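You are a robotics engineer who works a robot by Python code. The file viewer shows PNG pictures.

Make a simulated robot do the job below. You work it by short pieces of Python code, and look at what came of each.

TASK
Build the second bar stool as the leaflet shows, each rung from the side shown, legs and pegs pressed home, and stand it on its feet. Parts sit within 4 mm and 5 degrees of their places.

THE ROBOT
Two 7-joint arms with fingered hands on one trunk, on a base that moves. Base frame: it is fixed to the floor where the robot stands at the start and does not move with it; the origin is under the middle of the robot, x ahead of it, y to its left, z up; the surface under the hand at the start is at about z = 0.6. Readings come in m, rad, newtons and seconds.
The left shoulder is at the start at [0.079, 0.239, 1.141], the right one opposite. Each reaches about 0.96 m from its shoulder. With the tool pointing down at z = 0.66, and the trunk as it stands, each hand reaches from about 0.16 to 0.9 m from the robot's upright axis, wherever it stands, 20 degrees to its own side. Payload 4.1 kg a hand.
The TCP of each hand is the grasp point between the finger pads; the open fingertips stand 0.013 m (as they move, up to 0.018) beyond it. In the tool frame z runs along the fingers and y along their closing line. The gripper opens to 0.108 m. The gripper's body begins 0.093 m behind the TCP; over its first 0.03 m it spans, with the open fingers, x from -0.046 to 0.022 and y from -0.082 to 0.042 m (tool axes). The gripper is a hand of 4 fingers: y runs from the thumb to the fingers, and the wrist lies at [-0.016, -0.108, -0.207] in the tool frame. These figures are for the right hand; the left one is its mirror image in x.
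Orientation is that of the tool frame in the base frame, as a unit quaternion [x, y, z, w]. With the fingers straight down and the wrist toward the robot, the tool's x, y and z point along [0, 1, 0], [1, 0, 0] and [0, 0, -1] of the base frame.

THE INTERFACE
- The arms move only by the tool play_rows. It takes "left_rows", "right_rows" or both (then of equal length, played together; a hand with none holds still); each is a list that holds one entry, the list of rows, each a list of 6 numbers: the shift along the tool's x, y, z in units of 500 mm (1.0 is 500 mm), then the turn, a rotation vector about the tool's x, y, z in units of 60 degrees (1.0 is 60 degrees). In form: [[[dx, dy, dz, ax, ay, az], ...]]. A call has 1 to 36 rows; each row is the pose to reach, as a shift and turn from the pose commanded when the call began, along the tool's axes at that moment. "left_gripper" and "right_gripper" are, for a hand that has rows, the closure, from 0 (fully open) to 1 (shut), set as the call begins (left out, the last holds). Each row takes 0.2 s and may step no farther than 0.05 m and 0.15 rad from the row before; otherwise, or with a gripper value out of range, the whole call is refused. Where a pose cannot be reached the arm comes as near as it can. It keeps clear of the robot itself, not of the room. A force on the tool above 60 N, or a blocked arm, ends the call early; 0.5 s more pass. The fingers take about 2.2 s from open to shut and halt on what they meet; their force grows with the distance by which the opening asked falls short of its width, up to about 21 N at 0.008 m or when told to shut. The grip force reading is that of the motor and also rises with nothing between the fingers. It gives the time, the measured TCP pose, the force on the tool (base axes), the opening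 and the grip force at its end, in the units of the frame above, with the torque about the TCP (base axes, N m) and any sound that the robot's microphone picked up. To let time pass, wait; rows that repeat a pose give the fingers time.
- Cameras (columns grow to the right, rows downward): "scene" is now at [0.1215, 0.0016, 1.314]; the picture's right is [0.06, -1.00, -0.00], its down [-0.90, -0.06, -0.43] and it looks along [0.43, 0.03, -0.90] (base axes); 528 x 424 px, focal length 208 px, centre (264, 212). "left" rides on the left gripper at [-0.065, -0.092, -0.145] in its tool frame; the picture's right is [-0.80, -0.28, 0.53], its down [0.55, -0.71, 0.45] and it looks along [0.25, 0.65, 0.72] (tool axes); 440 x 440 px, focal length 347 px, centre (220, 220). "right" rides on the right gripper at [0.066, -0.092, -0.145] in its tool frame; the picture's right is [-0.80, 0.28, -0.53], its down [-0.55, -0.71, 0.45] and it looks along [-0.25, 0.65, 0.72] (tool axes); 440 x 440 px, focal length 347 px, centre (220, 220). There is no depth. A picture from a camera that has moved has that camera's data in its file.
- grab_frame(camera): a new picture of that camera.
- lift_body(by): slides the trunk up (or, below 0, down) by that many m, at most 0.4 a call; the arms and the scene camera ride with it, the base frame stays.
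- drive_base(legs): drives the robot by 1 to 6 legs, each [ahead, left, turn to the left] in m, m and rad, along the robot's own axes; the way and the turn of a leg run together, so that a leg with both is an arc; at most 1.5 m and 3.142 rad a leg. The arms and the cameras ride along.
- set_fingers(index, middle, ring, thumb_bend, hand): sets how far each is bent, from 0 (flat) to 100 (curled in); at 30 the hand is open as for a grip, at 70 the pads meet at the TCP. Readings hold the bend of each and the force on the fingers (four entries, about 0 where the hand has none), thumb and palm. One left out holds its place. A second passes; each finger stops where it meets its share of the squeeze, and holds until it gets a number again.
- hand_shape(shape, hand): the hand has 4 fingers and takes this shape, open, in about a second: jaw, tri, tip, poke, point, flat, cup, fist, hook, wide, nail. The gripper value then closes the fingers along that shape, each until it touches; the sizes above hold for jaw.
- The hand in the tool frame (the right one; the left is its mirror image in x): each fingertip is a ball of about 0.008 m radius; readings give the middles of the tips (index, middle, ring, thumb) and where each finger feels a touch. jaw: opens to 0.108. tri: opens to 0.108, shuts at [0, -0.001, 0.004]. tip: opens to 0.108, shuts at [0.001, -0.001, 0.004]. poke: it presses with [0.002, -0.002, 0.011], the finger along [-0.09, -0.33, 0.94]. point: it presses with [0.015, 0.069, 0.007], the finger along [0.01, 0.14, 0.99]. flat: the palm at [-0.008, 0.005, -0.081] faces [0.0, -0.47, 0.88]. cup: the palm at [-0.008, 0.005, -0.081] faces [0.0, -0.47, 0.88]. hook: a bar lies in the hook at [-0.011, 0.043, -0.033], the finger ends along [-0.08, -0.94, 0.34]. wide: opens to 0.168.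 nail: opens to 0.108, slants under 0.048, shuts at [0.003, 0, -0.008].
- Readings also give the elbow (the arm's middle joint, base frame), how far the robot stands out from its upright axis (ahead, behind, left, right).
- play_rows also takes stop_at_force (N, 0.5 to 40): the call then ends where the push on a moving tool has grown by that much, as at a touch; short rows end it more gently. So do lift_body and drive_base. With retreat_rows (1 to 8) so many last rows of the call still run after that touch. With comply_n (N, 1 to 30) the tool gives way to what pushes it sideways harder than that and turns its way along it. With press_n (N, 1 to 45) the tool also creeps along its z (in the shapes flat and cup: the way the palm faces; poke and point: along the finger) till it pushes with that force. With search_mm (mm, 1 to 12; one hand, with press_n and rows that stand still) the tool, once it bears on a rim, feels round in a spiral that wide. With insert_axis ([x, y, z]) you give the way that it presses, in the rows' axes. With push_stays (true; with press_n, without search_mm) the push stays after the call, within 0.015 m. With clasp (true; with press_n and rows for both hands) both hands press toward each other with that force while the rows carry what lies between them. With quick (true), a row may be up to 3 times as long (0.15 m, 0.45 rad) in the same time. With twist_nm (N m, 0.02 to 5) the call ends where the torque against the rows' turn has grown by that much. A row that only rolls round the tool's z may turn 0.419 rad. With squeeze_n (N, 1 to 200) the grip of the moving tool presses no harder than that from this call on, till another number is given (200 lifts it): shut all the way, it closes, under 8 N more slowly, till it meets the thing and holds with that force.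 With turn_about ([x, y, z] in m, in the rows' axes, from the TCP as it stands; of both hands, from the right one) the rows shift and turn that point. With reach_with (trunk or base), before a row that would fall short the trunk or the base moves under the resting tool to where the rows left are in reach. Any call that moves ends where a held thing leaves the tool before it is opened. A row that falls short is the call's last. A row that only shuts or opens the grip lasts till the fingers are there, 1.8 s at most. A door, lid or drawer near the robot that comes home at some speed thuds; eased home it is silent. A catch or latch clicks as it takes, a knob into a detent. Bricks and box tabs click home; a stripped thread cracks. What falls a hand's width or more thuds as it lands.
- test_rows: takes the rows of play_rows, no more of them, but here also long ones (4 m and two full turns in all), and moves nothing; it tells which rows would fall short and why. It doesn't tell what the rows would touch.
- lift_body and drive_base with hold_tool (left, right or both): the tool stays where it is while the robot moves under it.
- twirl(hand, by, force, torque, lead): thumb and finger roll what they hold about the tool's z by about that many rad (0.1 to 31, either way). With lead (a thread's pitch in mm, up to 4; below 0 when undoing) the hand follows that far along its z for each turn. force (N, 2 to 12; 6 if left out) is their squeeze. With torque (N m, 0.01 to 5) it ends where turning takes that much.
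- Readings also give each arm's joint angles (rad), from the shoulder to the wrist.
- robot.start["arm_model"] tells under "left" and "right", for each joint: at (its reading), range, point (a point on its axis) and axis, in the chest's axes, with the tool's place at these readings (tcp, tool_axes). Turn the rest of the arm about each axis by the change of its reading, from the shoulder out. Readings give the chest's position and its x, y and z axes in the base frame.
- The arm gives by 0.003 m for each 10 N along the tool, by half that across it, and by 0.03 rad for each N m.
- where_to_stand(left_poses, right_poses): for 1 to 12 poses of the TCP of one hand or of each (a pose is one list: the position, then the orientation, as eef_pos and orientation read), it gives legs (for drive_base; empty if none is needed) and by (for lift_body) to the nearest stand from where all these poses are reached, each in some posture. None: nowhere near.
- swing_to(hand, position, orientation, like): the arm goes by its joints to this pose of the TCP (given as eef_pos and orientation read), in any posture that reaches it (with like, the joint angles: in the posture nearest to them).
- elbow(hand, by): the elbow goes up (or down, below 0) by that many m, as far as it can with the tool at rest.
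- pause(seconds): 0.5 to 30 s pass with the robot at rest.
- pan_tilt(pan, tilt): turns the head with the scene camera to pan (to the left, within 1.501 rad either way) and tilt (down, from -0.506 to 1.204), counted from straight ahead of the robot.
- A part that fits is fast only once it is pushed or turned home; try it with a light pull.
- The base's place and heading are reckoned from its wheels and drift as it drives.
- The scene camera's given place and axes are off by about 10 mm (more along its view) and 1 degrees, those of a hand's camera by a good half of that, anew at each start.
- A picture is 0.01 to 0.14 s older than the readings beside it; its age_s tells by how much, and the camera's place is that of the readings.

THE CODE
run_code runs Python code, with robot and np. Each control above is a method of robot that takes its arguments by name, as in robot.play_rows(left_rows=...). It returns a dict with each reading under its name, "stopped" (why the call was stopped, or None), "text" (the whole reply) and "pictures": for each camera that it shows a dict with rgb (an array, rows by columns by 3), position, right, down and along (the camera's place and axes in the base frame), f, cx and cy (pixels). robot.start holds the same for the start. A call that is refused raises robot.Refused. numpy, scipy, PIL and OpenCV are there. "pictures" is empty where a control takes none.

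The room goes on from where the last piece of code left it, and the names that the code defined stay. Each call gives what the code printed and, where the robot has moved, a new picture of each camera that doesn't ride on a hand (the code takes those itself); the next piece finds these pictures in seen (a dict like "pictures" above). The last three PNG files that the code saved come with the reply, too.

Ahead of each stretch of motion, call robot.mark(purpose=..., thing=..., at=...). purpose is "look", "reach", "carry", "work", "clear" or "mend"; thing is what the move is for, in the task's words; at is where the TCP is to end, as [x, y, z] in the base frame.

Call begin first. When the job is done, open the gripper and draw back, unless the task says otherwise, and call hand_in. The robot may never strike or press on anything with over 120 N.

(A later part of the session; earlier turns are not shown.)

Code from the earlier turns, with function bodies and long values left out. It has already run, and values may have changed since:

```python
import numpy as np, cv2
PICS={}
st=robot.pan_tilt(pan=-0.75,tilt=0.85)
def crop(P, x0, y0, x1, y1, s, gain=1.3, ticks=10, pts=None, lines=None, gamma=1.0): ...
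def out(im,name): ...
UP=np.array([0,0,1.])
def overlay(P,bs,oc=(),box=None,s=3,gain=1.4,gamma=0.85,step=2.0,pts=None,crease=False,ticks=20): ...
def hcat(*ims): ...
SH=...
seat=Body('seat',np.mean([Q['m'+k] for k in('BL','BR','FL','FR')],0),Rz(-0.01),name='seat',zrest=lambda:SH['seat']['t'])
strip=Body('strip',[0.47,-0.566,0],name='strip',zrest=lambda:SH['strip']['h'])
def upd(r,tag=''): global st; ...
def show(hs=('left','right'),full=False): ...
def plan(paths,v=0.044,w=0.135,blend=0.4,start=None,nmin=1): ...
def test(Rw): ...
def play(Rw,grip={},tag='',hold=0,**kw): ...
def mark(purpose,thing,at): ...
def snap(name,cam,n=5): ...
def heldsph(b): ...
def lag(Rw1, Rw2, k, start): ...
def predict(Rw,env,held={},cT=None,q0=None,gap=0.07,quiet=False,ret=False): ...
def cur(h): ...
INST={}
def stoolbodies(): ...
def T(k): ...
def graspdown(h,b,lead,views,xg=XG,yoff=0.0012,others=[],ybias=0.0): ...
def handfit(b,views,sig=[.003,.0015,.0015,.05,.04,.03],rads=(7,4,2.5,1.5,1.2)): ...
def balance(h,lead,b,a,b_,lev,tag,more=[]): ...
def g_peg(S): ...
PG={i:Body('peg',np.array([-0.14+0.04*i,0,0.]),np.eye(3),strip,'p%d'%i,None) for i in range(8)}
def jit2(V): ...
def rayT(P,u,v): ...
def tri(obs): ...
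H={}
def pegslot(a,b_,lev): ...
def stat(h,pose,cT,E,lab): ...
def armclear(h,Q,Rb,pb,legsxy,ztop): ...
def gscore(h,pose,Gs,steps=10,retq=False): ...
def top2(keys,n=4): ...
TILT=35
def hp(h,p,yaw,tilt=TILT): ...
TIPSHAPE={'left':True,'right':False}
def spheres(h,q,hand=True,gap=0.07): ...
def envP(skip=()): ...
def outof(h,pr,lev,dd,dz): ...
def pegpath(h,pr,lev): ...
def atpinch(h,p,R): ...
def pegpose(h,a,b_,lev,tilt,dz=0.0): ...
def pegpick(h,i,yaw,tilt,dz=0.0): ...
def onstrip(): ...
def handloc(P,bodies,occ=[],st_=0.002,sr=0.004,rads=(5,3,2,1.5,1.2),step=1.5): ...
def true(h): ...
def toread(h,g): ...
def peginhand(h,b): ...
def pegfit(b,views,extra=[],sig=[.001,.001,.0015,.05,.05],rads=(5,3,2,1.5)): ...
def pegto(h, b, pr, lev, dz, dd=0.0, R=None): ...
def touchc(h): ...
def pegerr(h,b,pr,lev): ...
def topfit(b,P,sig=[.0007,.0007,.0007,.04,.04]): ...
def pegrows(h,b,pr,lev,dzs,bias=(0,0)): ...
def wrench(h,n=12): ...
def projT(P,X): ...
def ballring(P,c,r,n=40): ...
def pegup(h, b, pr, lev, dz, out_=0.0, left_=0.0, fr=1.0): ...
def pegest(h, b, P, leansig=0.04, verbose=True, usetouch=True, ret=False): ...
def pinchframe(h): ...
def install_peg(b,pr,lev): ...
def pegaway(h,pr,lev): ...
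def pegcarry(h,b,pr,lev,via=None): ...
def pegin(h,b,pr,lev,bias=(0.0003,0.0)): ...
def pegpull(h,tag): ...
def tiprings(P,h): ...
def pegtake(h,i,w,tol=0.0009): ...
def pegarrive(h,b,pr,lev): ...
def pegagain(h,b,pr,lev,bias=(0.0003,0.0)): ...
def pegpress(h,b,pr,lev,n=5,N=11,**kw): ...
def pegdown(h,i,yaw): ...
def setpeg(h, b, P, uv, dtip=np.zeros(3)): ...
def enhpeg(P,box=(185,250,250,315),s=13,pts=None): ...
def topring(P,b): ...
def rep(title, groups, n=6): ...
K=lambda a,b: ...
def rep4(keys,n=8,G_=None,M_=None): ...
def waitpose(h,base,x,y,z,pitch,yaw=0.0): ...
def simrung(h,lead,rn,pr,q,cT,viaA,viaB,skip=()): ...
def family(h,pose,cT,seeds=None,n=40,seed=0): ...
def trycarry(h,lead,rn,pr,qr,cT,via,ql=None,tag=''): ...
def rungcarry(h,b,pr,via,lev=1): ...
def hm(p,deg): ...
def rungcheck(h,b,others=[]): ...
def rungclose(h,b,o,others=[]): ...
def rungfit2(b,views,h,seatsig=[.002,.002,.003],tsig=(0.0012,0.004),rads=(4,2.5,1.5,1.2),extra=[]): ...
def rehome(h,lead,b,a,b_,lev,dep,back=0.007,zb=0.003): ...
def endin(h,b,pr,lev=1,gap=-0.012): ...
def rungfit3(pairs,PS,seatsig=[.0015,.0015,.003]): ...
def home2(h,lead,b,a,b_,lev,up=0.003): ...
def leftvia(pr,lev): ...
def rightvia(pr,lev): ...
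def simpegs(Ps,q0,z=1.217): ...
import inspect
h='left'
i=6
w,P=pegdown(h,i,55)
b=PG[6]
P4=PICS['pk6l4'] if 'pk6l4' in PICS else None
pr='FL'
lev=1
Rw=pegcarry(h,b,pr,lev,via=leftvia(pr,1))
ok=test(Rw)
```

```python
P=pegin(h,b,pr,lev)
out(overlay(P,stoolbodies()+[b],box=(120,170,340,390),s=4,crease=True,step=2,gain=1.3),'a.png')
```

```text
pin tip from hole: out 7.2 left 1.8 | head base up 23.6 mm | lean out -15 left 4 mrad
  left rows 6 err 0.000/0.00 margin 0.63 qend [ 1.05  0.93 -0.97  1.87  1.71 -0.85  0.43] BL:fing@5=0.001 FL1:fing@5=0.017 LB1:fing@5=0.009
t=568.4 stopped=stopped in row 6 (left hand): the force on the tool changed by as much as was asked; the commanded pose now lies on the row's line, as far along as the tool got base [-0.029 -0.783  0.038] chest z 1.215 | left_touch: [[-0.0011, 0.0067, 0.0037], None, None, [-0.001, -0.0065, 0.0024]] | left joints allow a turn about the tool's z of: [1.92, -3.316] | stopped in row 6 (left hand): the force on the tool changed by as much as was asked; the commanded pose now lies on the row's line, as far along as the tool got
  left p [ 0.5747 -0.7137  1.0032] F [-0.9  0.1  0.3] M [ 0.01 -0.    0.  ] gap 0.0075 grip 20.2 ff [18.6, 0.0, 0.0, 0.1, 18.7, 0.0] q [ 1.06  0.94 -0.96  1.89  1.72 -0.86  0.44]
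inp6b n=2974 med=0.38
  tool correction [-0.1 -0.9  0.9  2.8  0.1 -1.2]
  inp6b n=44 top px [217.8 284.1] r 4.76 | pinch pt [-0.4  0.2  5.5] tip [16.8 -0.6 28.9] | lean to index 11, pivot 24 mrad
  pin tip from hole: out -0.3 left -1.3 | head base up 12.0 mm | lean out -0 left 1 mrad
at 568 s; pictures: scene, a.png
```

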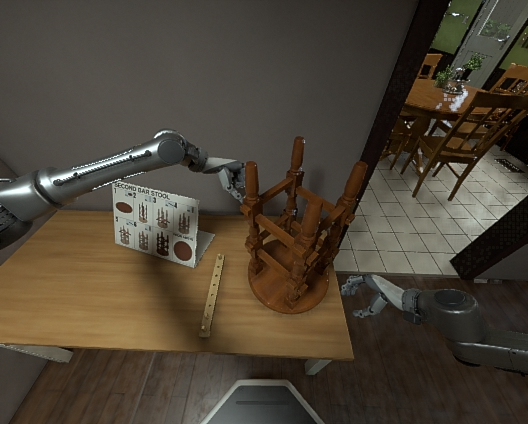

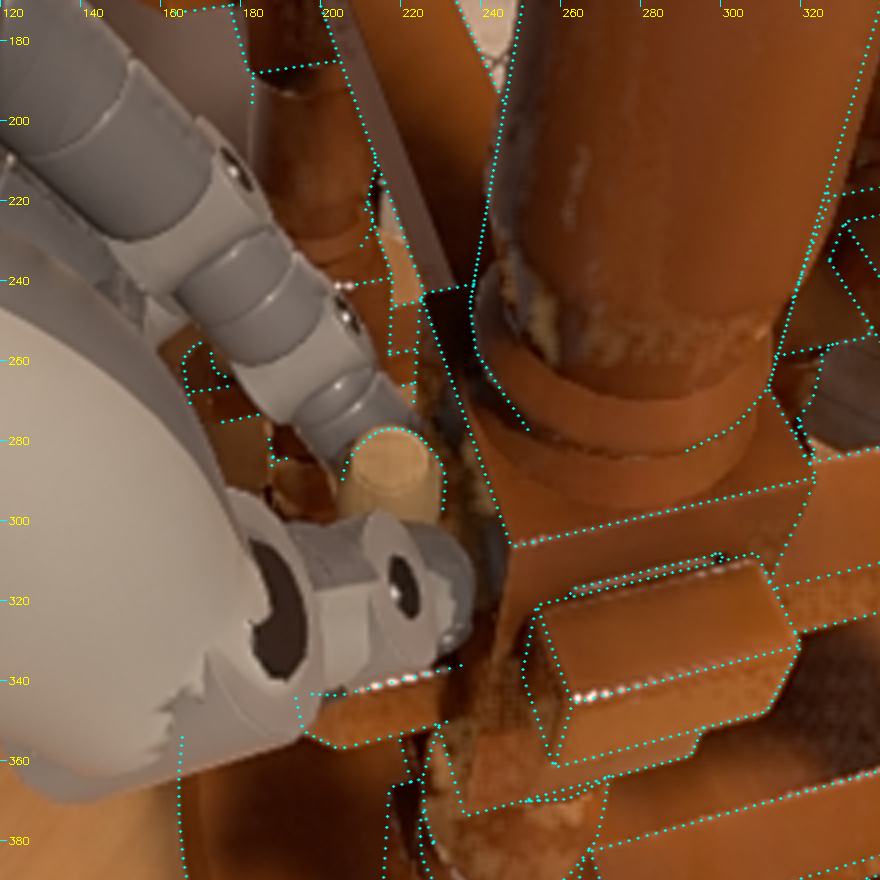

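```python
mark('work','peg pressed into the rung',cur(h)[0]-UP*0.012)
P=pegagain(h,b,pr,lev,bias=(0.0003,0.0))
```

```text
pin tip from hole: out -0.3 left -1.3 | head base up 12.0 mm | lean out -0 left 1 mrad
t=570.1 stopped=stopped in row 5 (left hand): the force on the tool changed by as much as was asked; the commanded pose now lies on the row's line, as far along as the tool got base [-0.029 -0.783  0.038] chest z 1.215 | left_touch: [[-0.0007, 0.007, 0.0042], None, None, [-0.0007, -0.0074, 0.0031]] | left joints allow a turn about the tool's z of: [1.92, -3.316] | stopped in row 5 (left hand): the force on the tool changed by as much as was asked; the commanded pose now lies on the row's line, as far along as the tool got
  left p [ 0.5736 -0.7143  1.002 ] F [-0.3 -0.4  0.5] M [-0.   -0.01 -0.02] gap 0.0075 grip 20.3 ff [18.6, 0.1, 0.1, 0.0, 18.6, 0.0] q [ 1.05  0.94 -0.96  1.89  1.72 -0.86  0.44]
inp6b n=3060 med=0.35
  tool correction [-0.1 -1.7 -0.8  2.2  0.5 -1.5]
  inp6b n=42 top px [218. 284.] r 4.70 | pinch pt [-0.7  0.1  5.2] tip [16.4 -0.6 28.6] | lean to index 7, pivot 22 mrad
  pin tip from hole: out -0.5 left -0.1 | head base up 12.1 mm | lean out -1 left 2 mrad
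at 570 s; pictures: scene
```

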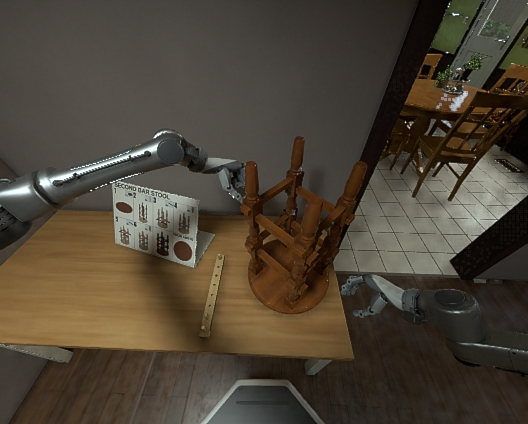

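```python
Pa=PICS['inp6a']
s,d=pegslot('F','L',1); print(s,d,projT(P,s[None]),projT(Pa,s[None]))
out(hcat(crop(P,185,270,275,370,9,gain=1.5),overlay(P,stoolbodies()+[b],box=(185,270,275,370),s=9,crease=True,step=2,gain=1.5)),'a.png')
print([k for k in PICS][-40:])
```

```text
[ 0.5705 -0.7159  0.9685] [0.6801 0.7331 0.    ] (array([[216.0718, 323.4141]]), array([0.2121])) (array([[226.8421, 326.3312]]), array([0.2232]))
['Sr3', 'Rr3b', 'Rr3c', 'C0', 'Lr4', 'Sr4', 'Lr4b', 'Lr4c', 'Lr4c2', 'Rr3x', 'Lr4x', 'C1', 'Rr3d', 'Lr4d', 'Sr3d', 'Rr3e', 'Sr3e', 'Rr3g', 'Sr3g', 'Rr3h', 'Sr3h', 'homer3', 'Sr3i', 'Lr4d2', 'Sr4d2', 'Lr4e', 'Sr4e', 'Lr4g', 'Sr4g', 'Lr4h', 'Sr4h', 'homer4', 'Sr4i', 'pegstand2', 'pk6l1', 'pk6l2', 'pk6l3', 'pk6l4', 'inp6a', 'inp6b']
at 570 s; pictures: a.png
```

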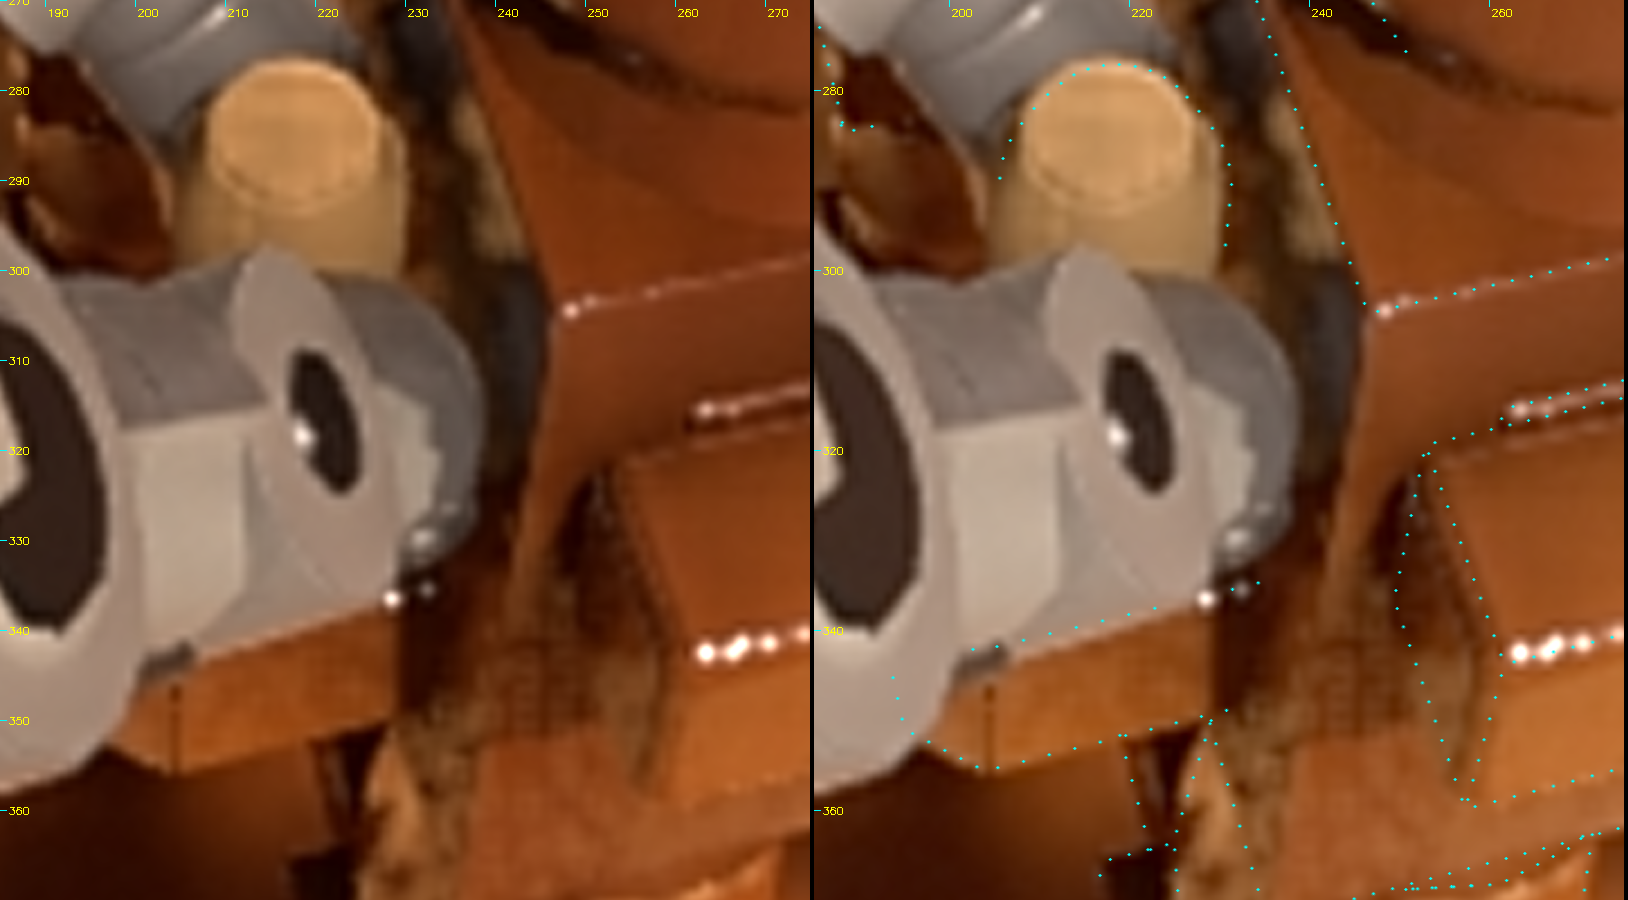

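```python
mark('work','peg pressed into the rung',cur(h)[0]-UP*0.012)
sn,P=pegpress(h,b,pr,lev,n=5,N=13,search_mm=3,squeeze_n=200); print(sn); print(st['text'][:900])
```

```text
t=574.4 stopped=stopped in row 5 (left hand): it sank and bears again, or is held from two sides; the commanded pose is now the measured one base [-0.029 -0.783  0.038] chest z 1.215 | left_mean force: [0.15, -0.24, 5.11] | left_touch: [[-0.0017, 0.0072, 0.0039], None, None, [-0.0008, -0.0071, 0.0034]] | right_mean force: [-0.07, 0.08, -0.02] | left joints allow a turn about the tool's z of: [1.92, -3.316] | the left tool went since the first touch: [-0.0001, -0.0003, -0.0057] | heard: snap | stopped in row 5 (left hand): it sank and bears again, or is held from two sides; the commanded pose is now the measured one
  left p [ 0.5726 -0.7134  0.9892] F [-1.1 -0.4  4. ] M [-0.03  0.06 -0.02] gap 0.0074 grip 20.7 ff [20.2, 0.0, 0.1, 0.1, 20.7, 0.0] q [ 1.03  0.93 -0.96  1.88  1.71 -0.84  0.41]
  moved [-0.001   0.0009 -0.0128]
inp6c n=2989 med=0.35
  tool correction [ 0.  -0.3 -0.6  2.4  0.6 -0.4]
  inp6c n=42 top px [217.8 283.3] r 4.72 | pinch pt [-0.9  0.4  5.1] tip [16.2 -0.4 28.6] | lean to index 11, pivot 16 mrad
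  pin tip from hole: out -0.8 left -0.5 | head base up -0.9 mm | lean out 8 left 13 mrad
True
time: 574.4
left_eef_pos: [0.8206, -0.4008, 0.9892]
left_orientation: [0.763, 0.567, -0.241, 0.198]
left_ft_force: [-0.8, -0.8, 4.0]
left_mean force: [0.15, -0.24, 5.11]
left_moment: [-0.05, 0.04, -0.02]
left_finger_gap: 0.0074
left_gripper_force: 20.7
left_shape: tip
left_bend: [67.0, 100.0, 100.0, 66.0]
left_finger forces: [20.2, 0.0, 0.1, 0.1, 20.7, 0.0]
left_fingertips: [[-0.0004, 0.0105, 0.0031], [0.0095, -0.0021, -0.0631], [0.0264, -0.0049, -0.0709], [0.0005, -0.0122, 0.0033]]
left_touch: [[-0.0017, 0.0072, 0.0039], -, -, [-0.0008, -0.0071, 0.0034]]
left_joint angles: [1.026, 0.927, -0.956, 1.878, 1.71, -0.841, 0.412]
left_elbow: [0.4237, -0.1278, 1.1389]
right_eef_pos: [0.7743, -0.7723, 0.7887]
right_orientation: [0.428, 0.865, 0.117, -0.235]
right_ft_force: [0.7, 0.9, -0.1]
right_mean force: [-0.07, 0.08, -0.02]
right_moment: [-0.04, 0.02, -0.01]
right_finger_gap: 0.0439
right_gr
at 574 s; pictures: scene
```

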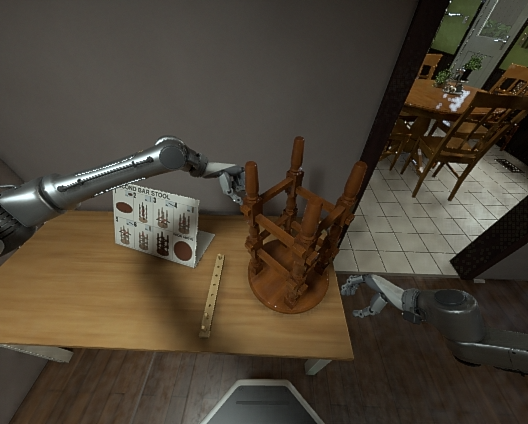

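```python
held=pegpull(h,'p6'); print('holds',held)
if held:
    install_peg(b,pr,lev); H.pop(h)
    first,v1=pegaway(h,pr,lev); i=7
    Rw=plan({h:v1+leftvia('FL',1)[::-1]+[pegpick(h,i,55,TILT,0.07),pegpick(h,i,55,TILT,0.035)]},start={h:first[-1]}); Rw={h:first+Rw[h]}
    predict(Rw,envP((i,)),{},gap=0.026); test(Rw)
```

```text
t=575.9 stopped=stopped in row 5 (left hand): the force on the tool changed by as much as was asked; the commanded pose now lies on the row's line, as far along as the tool got base [-0.029 -0.783  0.038] chest z 1.215 | left_touch: [[-0.001, 0.0071, 0.0043], None, None, [-0.001, -0.0076, 0.0031]] | left joints allow a turn about the tool's z of: [1.92, -3.316] | stopped in row 5 (left hand): the force on the tool changed by as much as was asked; the commanded pose now lies on the row's line, as far along as the tool got
  left p [ 0.5742 -0.7129  0.99  ] F [-0.6 -0.8 -0.8] M [0.01 0.   0.01] gap 0.0073 grip 21.0 ff [19.7, 0.0, 0.0, 0.0, 19.6, 0.1] q [ 1.03  0.93 -0.96  1.88  1.71 -0.84  0.42]
  rose 0.8 mm
holds True
  left rows 19 err 0.000/0.00 margin 0.33 qend [ 0.28  0.44 -0.88  1.5  -0.38 -1.09  2.3 ] leaf:fing@18=0.031 BL:fing@0=0.003 FL0:cam@18=0.056 LB0:cam@18=0.042 PFL0:cam@18=0.058 FL1:fing@0=0.012 LB1:fing@0=0.010 PFL1:fing@0=0.005 strip:fing@18=0.045
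  test: every row is in reach
at 576 s; pictures: scene
```

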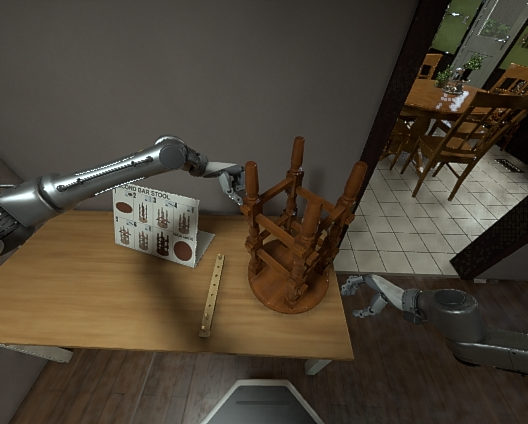

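```python
mark('reach','peg',Rw[h][-1][0]); play(Rw,grip={h:0.76},tag='over p7'); show((h,))
P=snap('pk7l1',h); handloc(P,[strip]+onstrip(),[])
out(overlay(P,[strip]+onstrip(),s=2),'a.png')
```

```text
t=581.1 stopped=None base [-0.029 -0.783  0.038] chest z 1.214 | left joints allow a turn about the tool's z of: [1.047, -2.269]
  left p [ 0.6019 -0.5757  0.6719] F [-0.2 -0.2  0.1] M [-0.02  0.02  0.02] gap 0.029 grip 0.1 ff [0.0, 0.0, 0.0, 0.0, 0.1, 0.1] q [ 0.26  0.44 -0.85  1.51 -0.4  -1.08  2.27]
pk7l1 n=216 med=0.08
  tool correction [ 0.7 -1.9  0.4  0.7 -0.4  0.4]
at 581 s; pictures: scene, a.png
```

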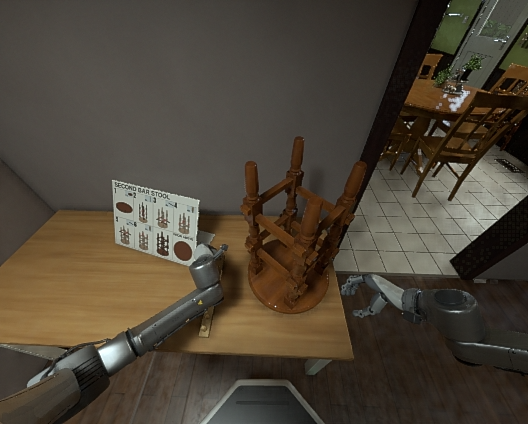

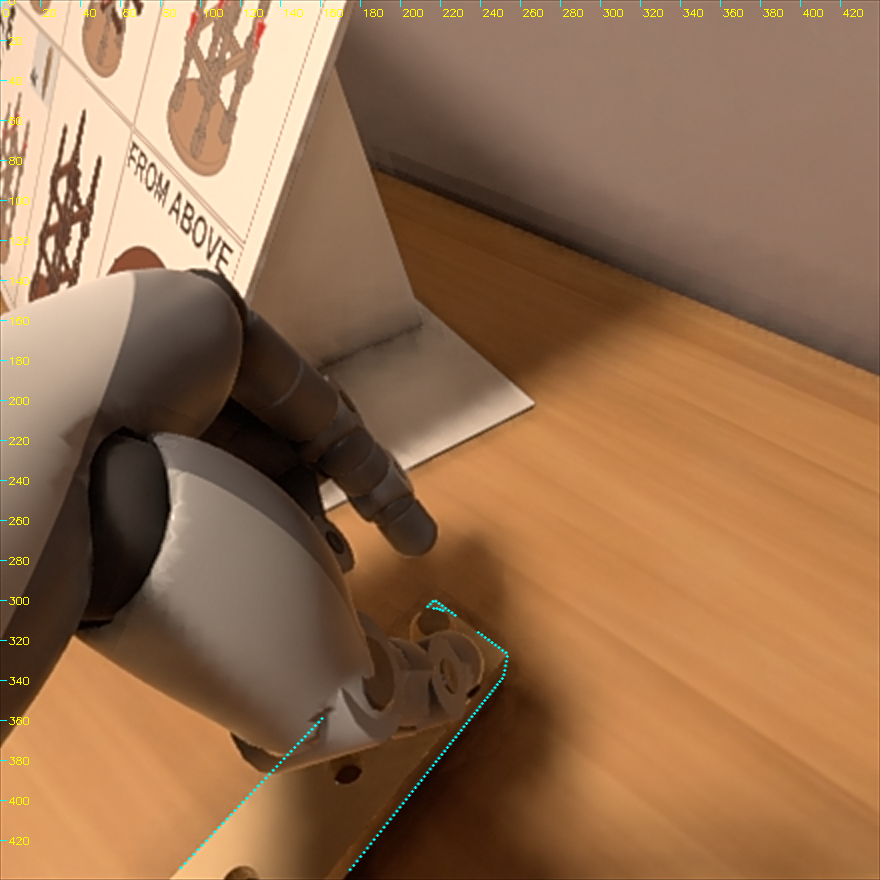

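```python
w,P=pegdown(h,i,55); print(w)
ok=pegtake(h,i,w); print(ok); b=PG[i]
```

```text
left rows 4 err 0.000/0.00 margin 0.67 qend [ 0.27  0.4  -0.86  1.37 -0.44 -1.    2.33] leaf:fing@3=0.027 BL:cam@3=0.050 FL0:cam@3=0.049 LB0:cam@0=0.043 PFL0:cam@3=0.058 strip:fing@3=0.011 p1:wr@3=0.051
t=582.3 stopped=None base [-0.029 -0.783  0.038] chest z 1.215 | left joints allow a turn about the tool's z of: [1.222, -2.967]
  left p [ 0.6039 -0.5758  0.6392] F [ 0.2 -0.2  0.5] M [ 0.04 -0.02  0.01] gap 0.029 grip 0.1 ff [0.0, 0.0, 0.1, 0.1, 0.0, 0.0] q [ 0.27  0.4  -0.86  1.39 -0.44 -1.01  2.34]
pk7l2 n=242 med=0.16
  tool correction [-0.5 -1.3  0.8 -1.6  1.8  3.1]
  peg centre from pinch (tool mm) [ 1.5  0.4 -0.2] world [-0.9  1.1 -0.7] axis in pinch frame [-0.573 -0.001 -0.82 ]
[-0.0009  0.0011 -0.0007]
pk7l3 n=242 med=0.17
  tool correction [-0.3 -1.7  1.6 -1.6  1.   3.7]
  peg centre from pinch (tool mm) [ 0.6 -0.9  1.2] world [-0.3 -0.9 -1.4] axis in pinch frame [-0.574 -0.001 -0.819]
t=585.0 stopped=None base [-0.029 -0.783  0.038] chest z 1.215 | left_mean force: [-0.07, 0.15, -0.04] | left_touch: [[-0.0012, 0.0063, 0.0046], None, None, [-0.0007, -0.0088, 0.0035]] | right_mean force: [0.04, 0.09, 0.11] | left joints allow a turn about the tool's z of: [1.222, -2.967]
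  left p [ 0.6032 -0.5734  0.6405] F [-0.7 -0.8 -0.9] M [ 0.02 -0.01  0.  ] gap 0.0102 grip 19.7 ff [19.1, 0.0, 0.1, 0.1, 19.1, 0.0] q [ 0.26  0.4  -0.86  1.39 -0.44 -1.01  2.34]
     tips [[-0.0013, 0.0104, 0.0044], [0.0092, -0.0047, -0.0574], [0.0276, -0.0071, -0.0661], [0.0007, -0.0129, 0.0015]] bend [69.0, 97.0, 99.0, 65.0]
  pk7l3 n=48 top px [217.  287.1] r 5.01 | pinch pt [ 0.7 -0.3  6. ] tip [17.9 -0.1 29.4] | lean to index -23, pivot 22 mrad
  pk7l4 n=48 top px [217.4 287. ] r 5.07 | pinch pt [ 0.4 -1.   5.5] tip [17.8 -1.7 28.6] | lean to index 5, pivot 34 mrad
  top moved px [ 0.4 -0.1]
True
at 585 s; pictures: scene, a.png
```

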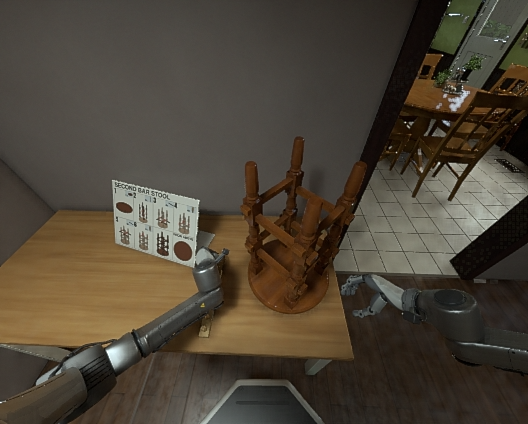

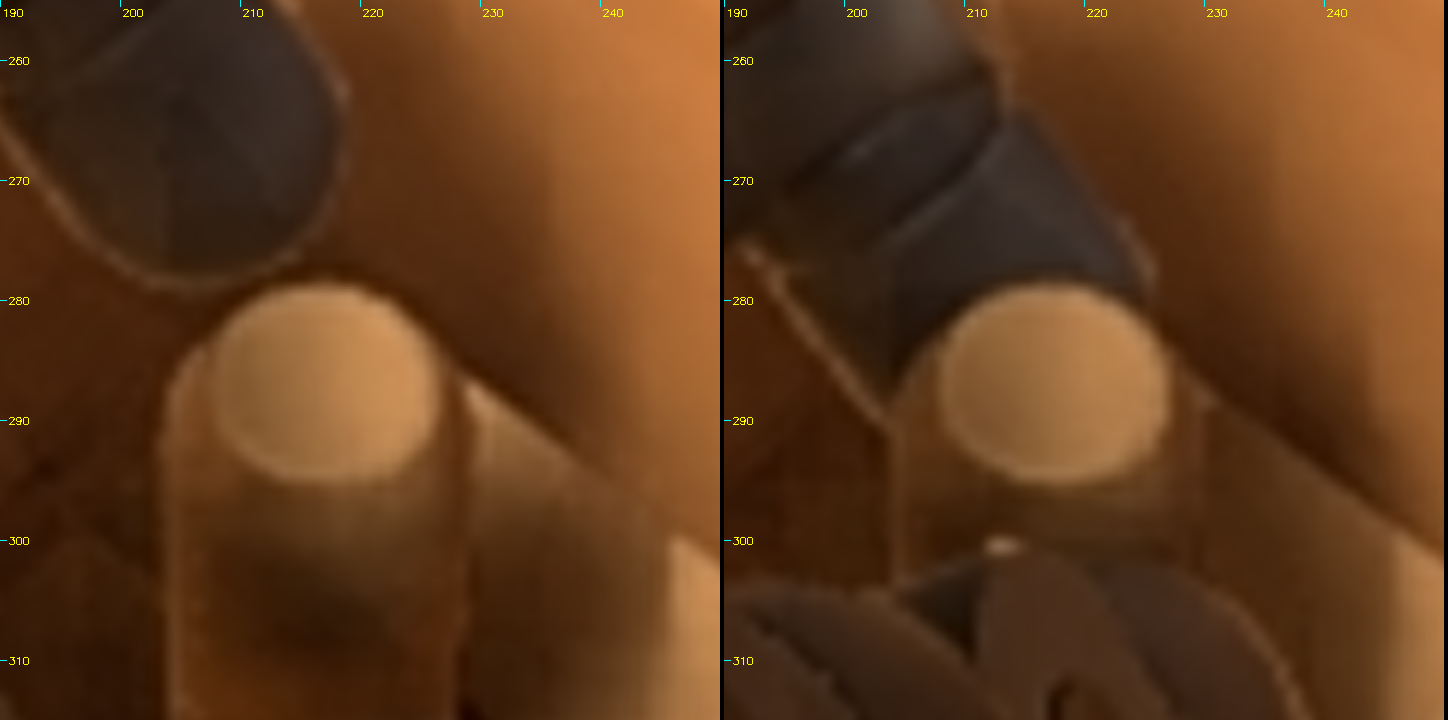

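```python
pr='RB'; lev=1
Rw1=pegcarry(h,b,pr,lev,via=leftvia(pr,1))
TIPSHAPE['right']=True
Rw2=plan({'right':rightvia('FR',1)[:3][::-1]+[pegpick('right',1,25,TILT,0.07),pegpick('right',1,25,TILT,0.035)]})
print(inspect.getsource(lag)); print(len(Rw1['left']),len(Rw2['right']))
Rw=lag(Rw1,Rw2,3)
predict(Rw,envP((7,1)),H,gap=0.026); ok=test(Rw)
```

```text
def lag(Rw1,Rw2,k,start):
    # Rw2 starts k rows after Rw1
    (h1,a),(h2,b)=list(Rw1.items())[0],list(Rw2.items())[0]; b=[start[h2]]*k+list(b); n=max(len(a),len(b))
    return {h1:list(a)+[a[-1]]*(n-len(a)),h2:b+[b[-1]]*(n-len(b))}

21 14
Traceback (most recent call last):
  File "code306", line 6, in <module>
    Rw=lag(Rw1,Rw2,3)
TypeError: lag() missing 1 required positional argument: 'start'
at 585 s; pictures: none, as the robot has not moved
```

```python
Rw=lag(Rw1,Rw2,5,{'right':cur('right')})
predict(Rw,envP((7,1)),H,gap=0.026); ok=test(Rw)
```

```text
left rows 21 err 0.000/0.00 margin 0.40 qend [ 1.35  0.46 -1.03  1.12  1.84 -0.95  0.17] leaf:fing@0=0.026 BR:fing@20=0.006 BL:cam@0=0.051 FL0:cam@0=0.051 LB0:cam@1=0.045 PFL0:cam@0=0.059 FL1:fing@13=0.057 RB1:held@20=0.010 LB1:fing@20=0.015 strip:fing@0=0.018
  right rows 21 err 0.000/0.00 margin 0.31 qend [ 0.65  0.3  -1.66  1.59 -0.22 -0.66  2.02] FL:palm@11=0.037 FR0:palm@11=0.032 FL0:fing@10=0.037 strip:fing@18=0.045 p0:fing@18=0.023 body:wr@14=0.060
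  test: every row is in reach
at 585 s; pictures: scene
```

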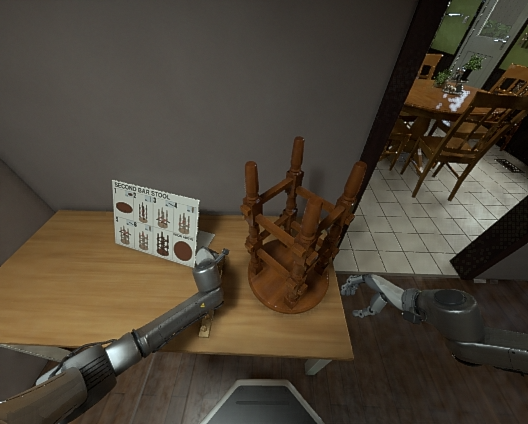

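```python
mark('carry','peg to the upper rung',Rw['left'][-1][0])
upd(robot.hand_shape(shape='tip',hand='right'),'tip')
play(Rw,grip={'right':0.76},tag='carry p7'); show(('left','right'))
P=pegarrive(h,b,pr,lev)
```

```text
t=591.4 stopped=None base [-0.029 -0.783  0.038] chest z 1.214 | left_touch: [[-0.0005, 0.0056, 0.0039], None, None, [-0.0016, -0.0085, 0.0026]] | left joints allow a turn about the tool's z of: [0.524, -1.745] | right joints allow a turn about the tool's z of: [1.571, -5.76]
  left p [ 0.7127 -0.8397  1.0141] F [-1.   0.2 -0.7] M [-0.03  0.01  0.01] gap 0.0102 grip 20.5 ff [18.5, 0.0, 0.1, 0.0, 18.6, 0.1] q [ 1.33  0.46 -0.99  1.14  1.8  -0.97  0.19]
  right p [ 0.3649 -0.58    0.6741] F [-0.5  0.3 -0.1] M [-0.01  0.02  0.01] gap 0.0229 grip 0.0 ff [0.1, 0.1, 0.0, 0.0, 0.0, 0.0] q [ 0.64  0.3  -1.65  1.61 -0.21 -0.67  1.99]
inp7a n=1587 med=0.41
  tool correction [ 0.5 -0.5 -0.8  2.5  0.1  4. ]
  inp7a n=41 top px [216.9 285.8] r 4.66 | pinch pt [-0.2 -0.9  4.9] tip [16.5 -1.9 28.5] | lean to index 15, pivot 3 mrad
  top moved px since the pick [-0.1 -1.3]
  pin tip from hole: out 3.6 left -1.8 | head base up 23.4 mm | lean out 4 left -4 mrad
at 591 s; pictures: scene, a.png
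```

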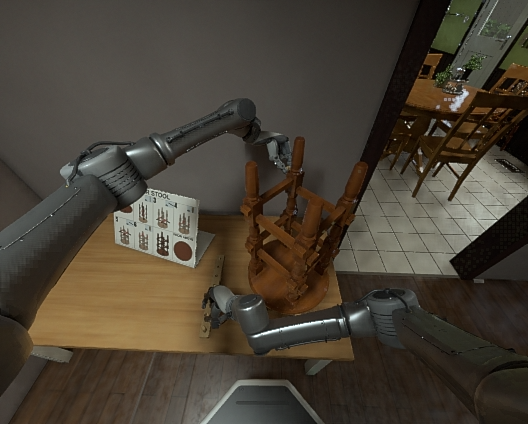

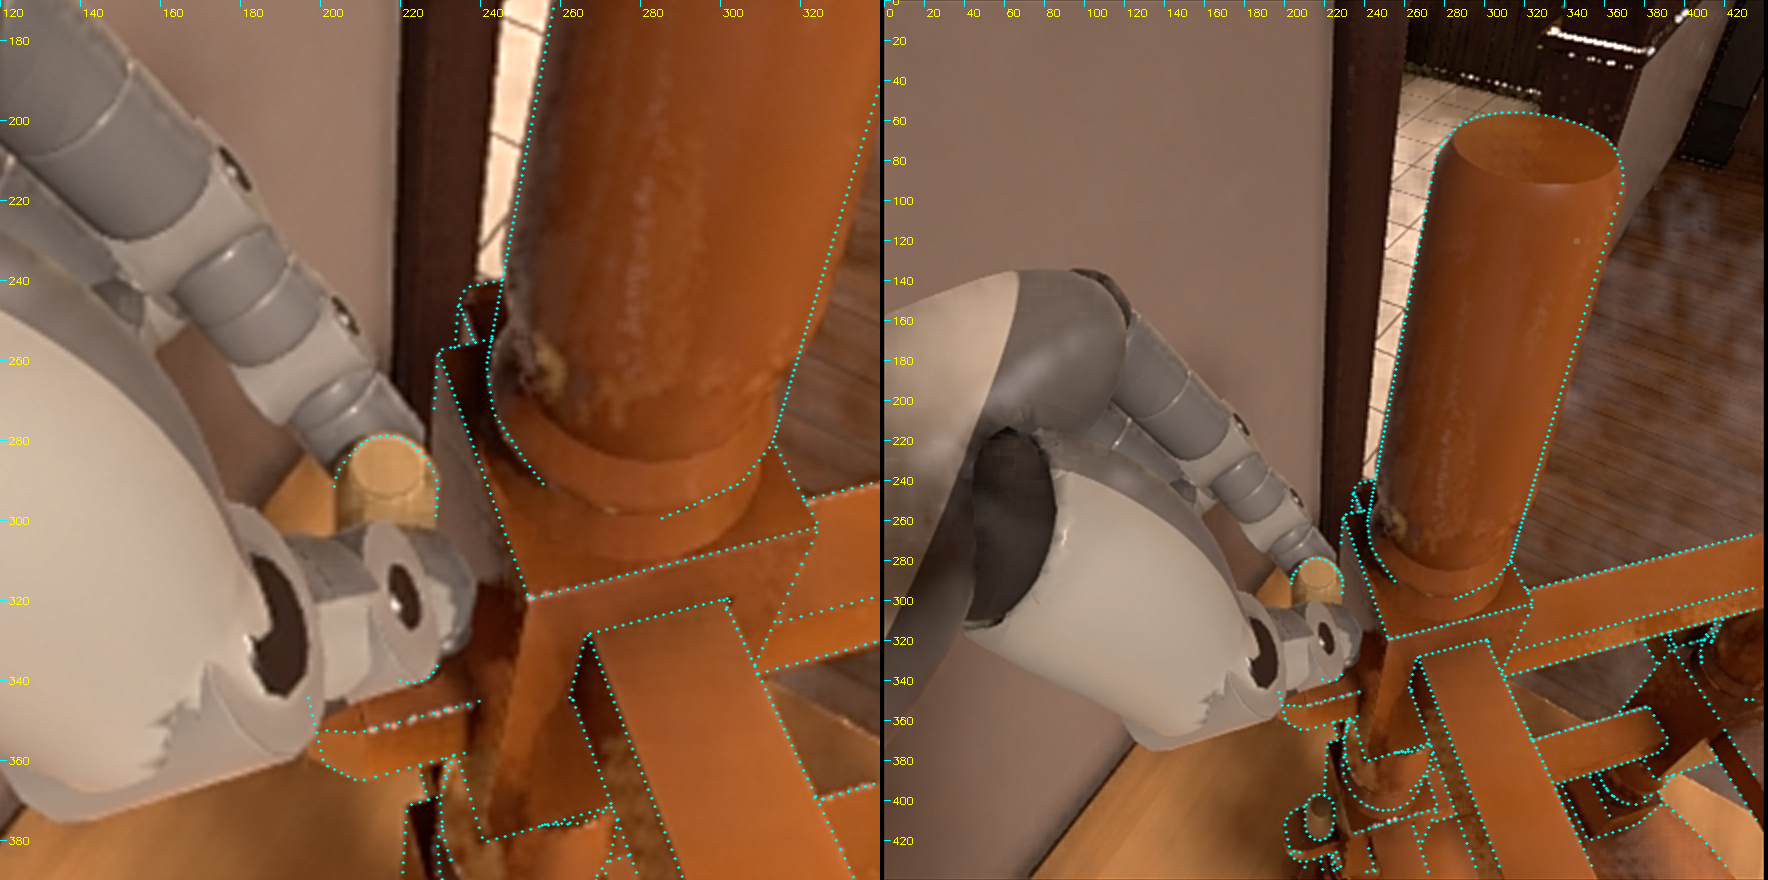

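```python
def pegseat(h,b,pr,lev,bias=(0.0003,0.0)):
    P=pegin(h,b,pr,lev,bias); o,l,up=pegerr(h,b,pr,lev)
    if np.hypot(o,l)>0.003 or up>0.0145: print('look first'); return False,P
    if up>0.0100: return pegpress(h,b,pr,lev,n=5,N=13,search_mm=3,squeeze_n=200)
    return pegpress(h,b,pr,lev,n=11,N=14.5,squeeze_n=200)
sn,P=pegseat(h,b,pr,lev); print(sn)
out(overlay(P,stoolbodies()+[b],box=(120,170,340,390),s=4,crease=True,step=2,gain=1.3),'a.png')
```

```text
pin tip from hole: out 3.6 left -1.8 | head base up 23.4 mm | lean out 4 left -4 mrad
  left rows 6 err 0.000/0.00 margin 0.85 qend [ 1.3   0.45 -1.    1.15  1.78 -0.95  0.19] BR:fing@5=-0.000 RB1:fing@5=0.017 LB1:fing@5=0.008
t=593.1 stopped=None base [-0.029 -0.783  0.038] chest z 1.214 | left_touch: [[0.0, 0.0058, 0.0036], None, None, [0.0, -0.0072, 0.0026]] | left joints allow a turn about the tool's z of: [0.524, -1.745]
  left p [ 0.7087 -0.8415  0.9974] F [-0.2 -0.   2.9] M [-0.01  0.02  0.  ] gap 0.0104 grip 20.1 ff [19.3, 0.1, 0.1, 0.0, 19.4, 0.0] q [ 1.3   0.46 -1.    1.16  1.78 -0.95  0.19]
inp7b n=1662 med=0.39
  tool correction [ 0.2 -0.2 -1.5 -0.3 -0.8  4.1]
  inp7b n=47 top px [216.4 285.5] r 4.81 | pinch pt [ 0.1 -0.4  5.1] tip [16.8 -1.4 28.7] | lean to index 15, pivot 5 mrad
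  pin tip from hole: out -0.1 left -0.6 | head base up 7.4 mm | lean out -0 left 3 mrad
  pin tip from hole: out -0.1 left -0.6 | head base up 7.4 mm | lean out -0 left 3 mrad
t=595.8 stopped=None base [-0.029 -0.783  0.038] chest z 1.213 | left_mean force: [-0.34, -0.09, 10.02] | left_touch: [[-0.0012, 0.0061, 0.0048], None, None, [-0.0009, -0.0069, 0.0031]] | right_mean force: [-0.04, 0.06, -0.02] | left joints allow a turn about the tool's z of: [0.524, -1.745] | heard: snap
  left p [ 0.7099 -0.8411  0.9888] F [-0.3  0.  13.5] M [-0.05  0.03  0.01] gap 0.0097 grip 21.1 ff [22.0, 0.0, 0.0, 0.0, 21.1, 0.0] q [ 1.29  0.44 -0.99  1.15  1.77 -0.94  0.17]
  moved [ 0.0012  0.0003 -0.0086]
inp7c n=1662 med=0.39
  tool correction [ 1.1 -0.   2.   4.2  0.7  1.6]
  inp7c n=42 top px [216.8 284.1] r 4.80 | pinch pt [-0.5  0.   4.8] tip [16.3 -0.9 28.5] | lean to index 15, pivot 5 mrad
  pin tip from hole: out -0.4 left -1.4 | head base up -4.5 mm | lean out 2 left 2 mrad
True
at 596 s; pictures: scene, a.png
```

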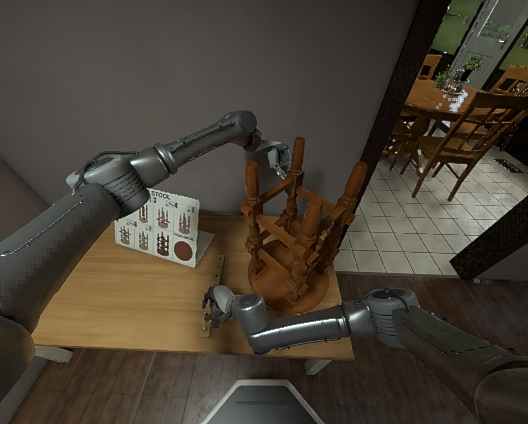

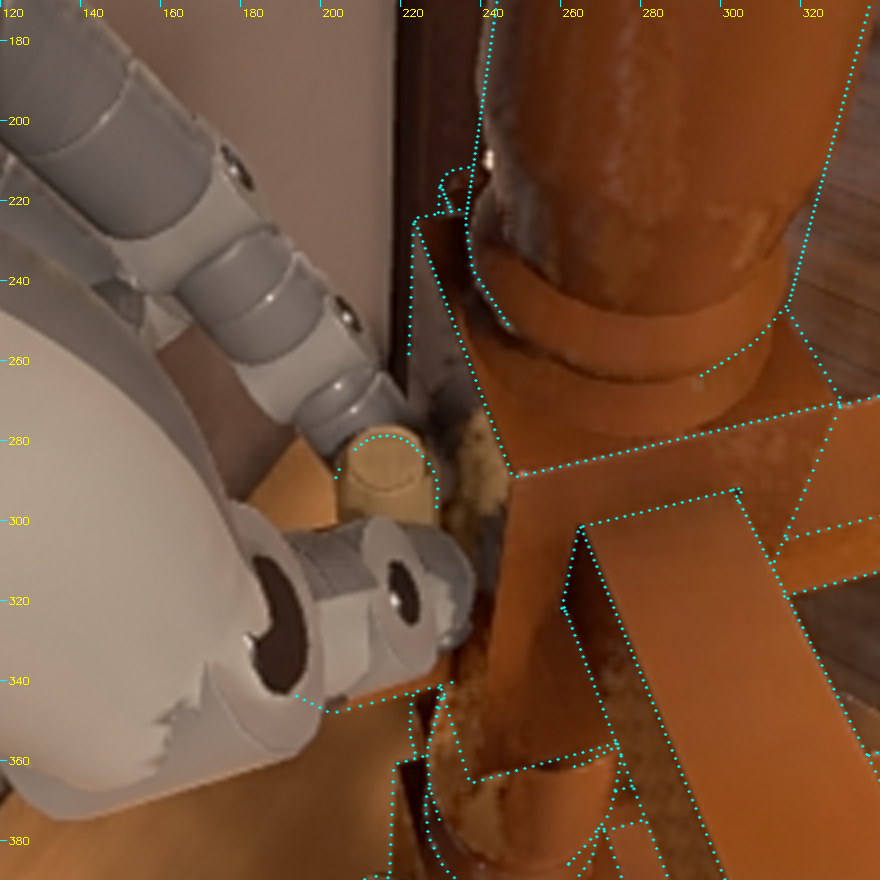

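```python
held=pegpull(h,'p7'); print('holds',held)
if held:
    install_peg(b,pr,lev); H.pop(h)
print(SH.keys())
for k,v in SH.items(): print(k,v)
print({k:(b_.pose()[0].round(4)) for k,b_ in INST.items()}); print(seat.pose())
```

```text
t=597.7 stopped=stopped in row 6 (left hand): the force on the tool changed by as much as was asked; the commanded pose now lies on the row's line, as far along as the tool got base [-0.029 -0.783  0.038] chest z 1.215 | left_touch: [[-0.0012, 0.0071, 0.0046], None, None, [-0.001, -0.0069, 0.0037]] | left joints allow a turn about the tool's z of: [0.524, -1.745] | stopped in row 6 (left hand): the force on the tool changed by as much as was asked; the commanded pose now lies on the row's line, as far along as the tool got
  left p [ 0.7104 -0.8407  0.991 ] F [-0.   0.7 -1.4] M [-0.02 -0.04  0.01] gap 0.0094 grip 21.0 ff [20.1, 0.1, 0.0, 0.0, 18.4, 0.0] q [ 1.29  0.45 -0.99  1.16  1.76 -0.95  0.19]
  rose 2.2 mm
holds True
dict_keys(['rung', 'seat', 'leg', 'strip', 'table', 'peg', 'leaf'])
rung {'w': 0.01965127101516335, 'h': 0.0194231450271223, 'L': 0.25049220839908853, 'c': 0.005, 'k': 0.003, 'th': 0.013088365293988385, 'wh': 0.030157998061239078, 'xh': 0.23451573217310168, 'rh': 0.004576548476608561}
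seat {'R': 0.16688767239937993, 't': 0.031107398384797914, 'f': 0.011, 'a': 0.18597743061432573, 'm': 0.023948790561126098}
leg {'b': 0.03947407284524516, 'tl': 0.019490069665927603, 'tw': 0.023823717701600966, 'z1': 0.051246442120066196, 'lo': 0.15397939193212, 'hi': 0.19, 'D': 0.1749914963623259, 'e': 0.02479607743577996, 'm': 0.02086029708055465, 'r0': 0.018412961447626667, 'r1': 0.018023411947961594, 'r2': 0.0155933874490222, 'r3': 0.01846872445863719, 'r4': 0.015559863891374166, 'r5': 0.017693322978603033, 'r6': 0.01351135501842898, 'f0': 0.018838586725074956, 'f1': 0.014486027838075755, 'H': 0.5017272356468386}
strip {'a': 0.32, 'b': 0.032002314603802685, 'h': 0.017313693127009422}
table {'a': 0.62, 'b': 1.447}
peg {'r': 0.006976881030438156, 'h': 0.030132311269662725, 'ct': 0.005037112240601478, 'rt': 0.004890340235662244, 'pr': 0.0042, 'pl': 0.015}
leaf {'a': 0.425, 'b': 0.305, 'h': 0.004}
{'BR': array([ 0.6876, -0.8631,  0.6306]), 'FL': array([ 0.4248, -0.873 ,  0.6306]), 'BL': array([ 0.5512, -0.7367,  0.6306]), 'FR': array([ 0.5611, -0.9995,  0.6306]), 'FR0': array([ 0.4099, -0.8592,  0.82  ]), 'FL0': array([ 0.411 , -0.8878,  0.784 ]), 'LB0': array([ 0.5364, -0.7229,  0.82  ]), 'RB0': array([ 0.5473, -1.0143,  0.784 ]), 'PFL0': array([ 0.5705, -0.7159,  0.7935]), 'PRB0': array([ 0.7068, -0.8424,  0.7935]), 'PFR0': array([ 0.5819, -1.0187,  0.8295]), 'PLB0': array([ 0.7083, -0.8824,  0.8295]), 'FL1': array([ 0.4103, -0.8886,  0.959 ]), 'FR1': array([ 0.4099, -0.8592,  0.995 ]), 'RB1': array([ 0.5471, -1.0146,  0.959 ]), 'LB1': array([ 0.5365, -0.723 ,  0.995 ]), 'PFL1': array([ 0.5705, -0.7159,  0.9685]), 'PRB1': array([ 0.7068, -0.8424,  0.9685])}
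(array([ 0.5562, -0.8681,  0.6306]), array([[ 0.6801, -0.7331,  0.    ],
       [ 0.7331,  0.6801,  0.    ],
       [ 0.    ,  0.    ,  1.    ]]))
at 598 s; pictures: scene
```

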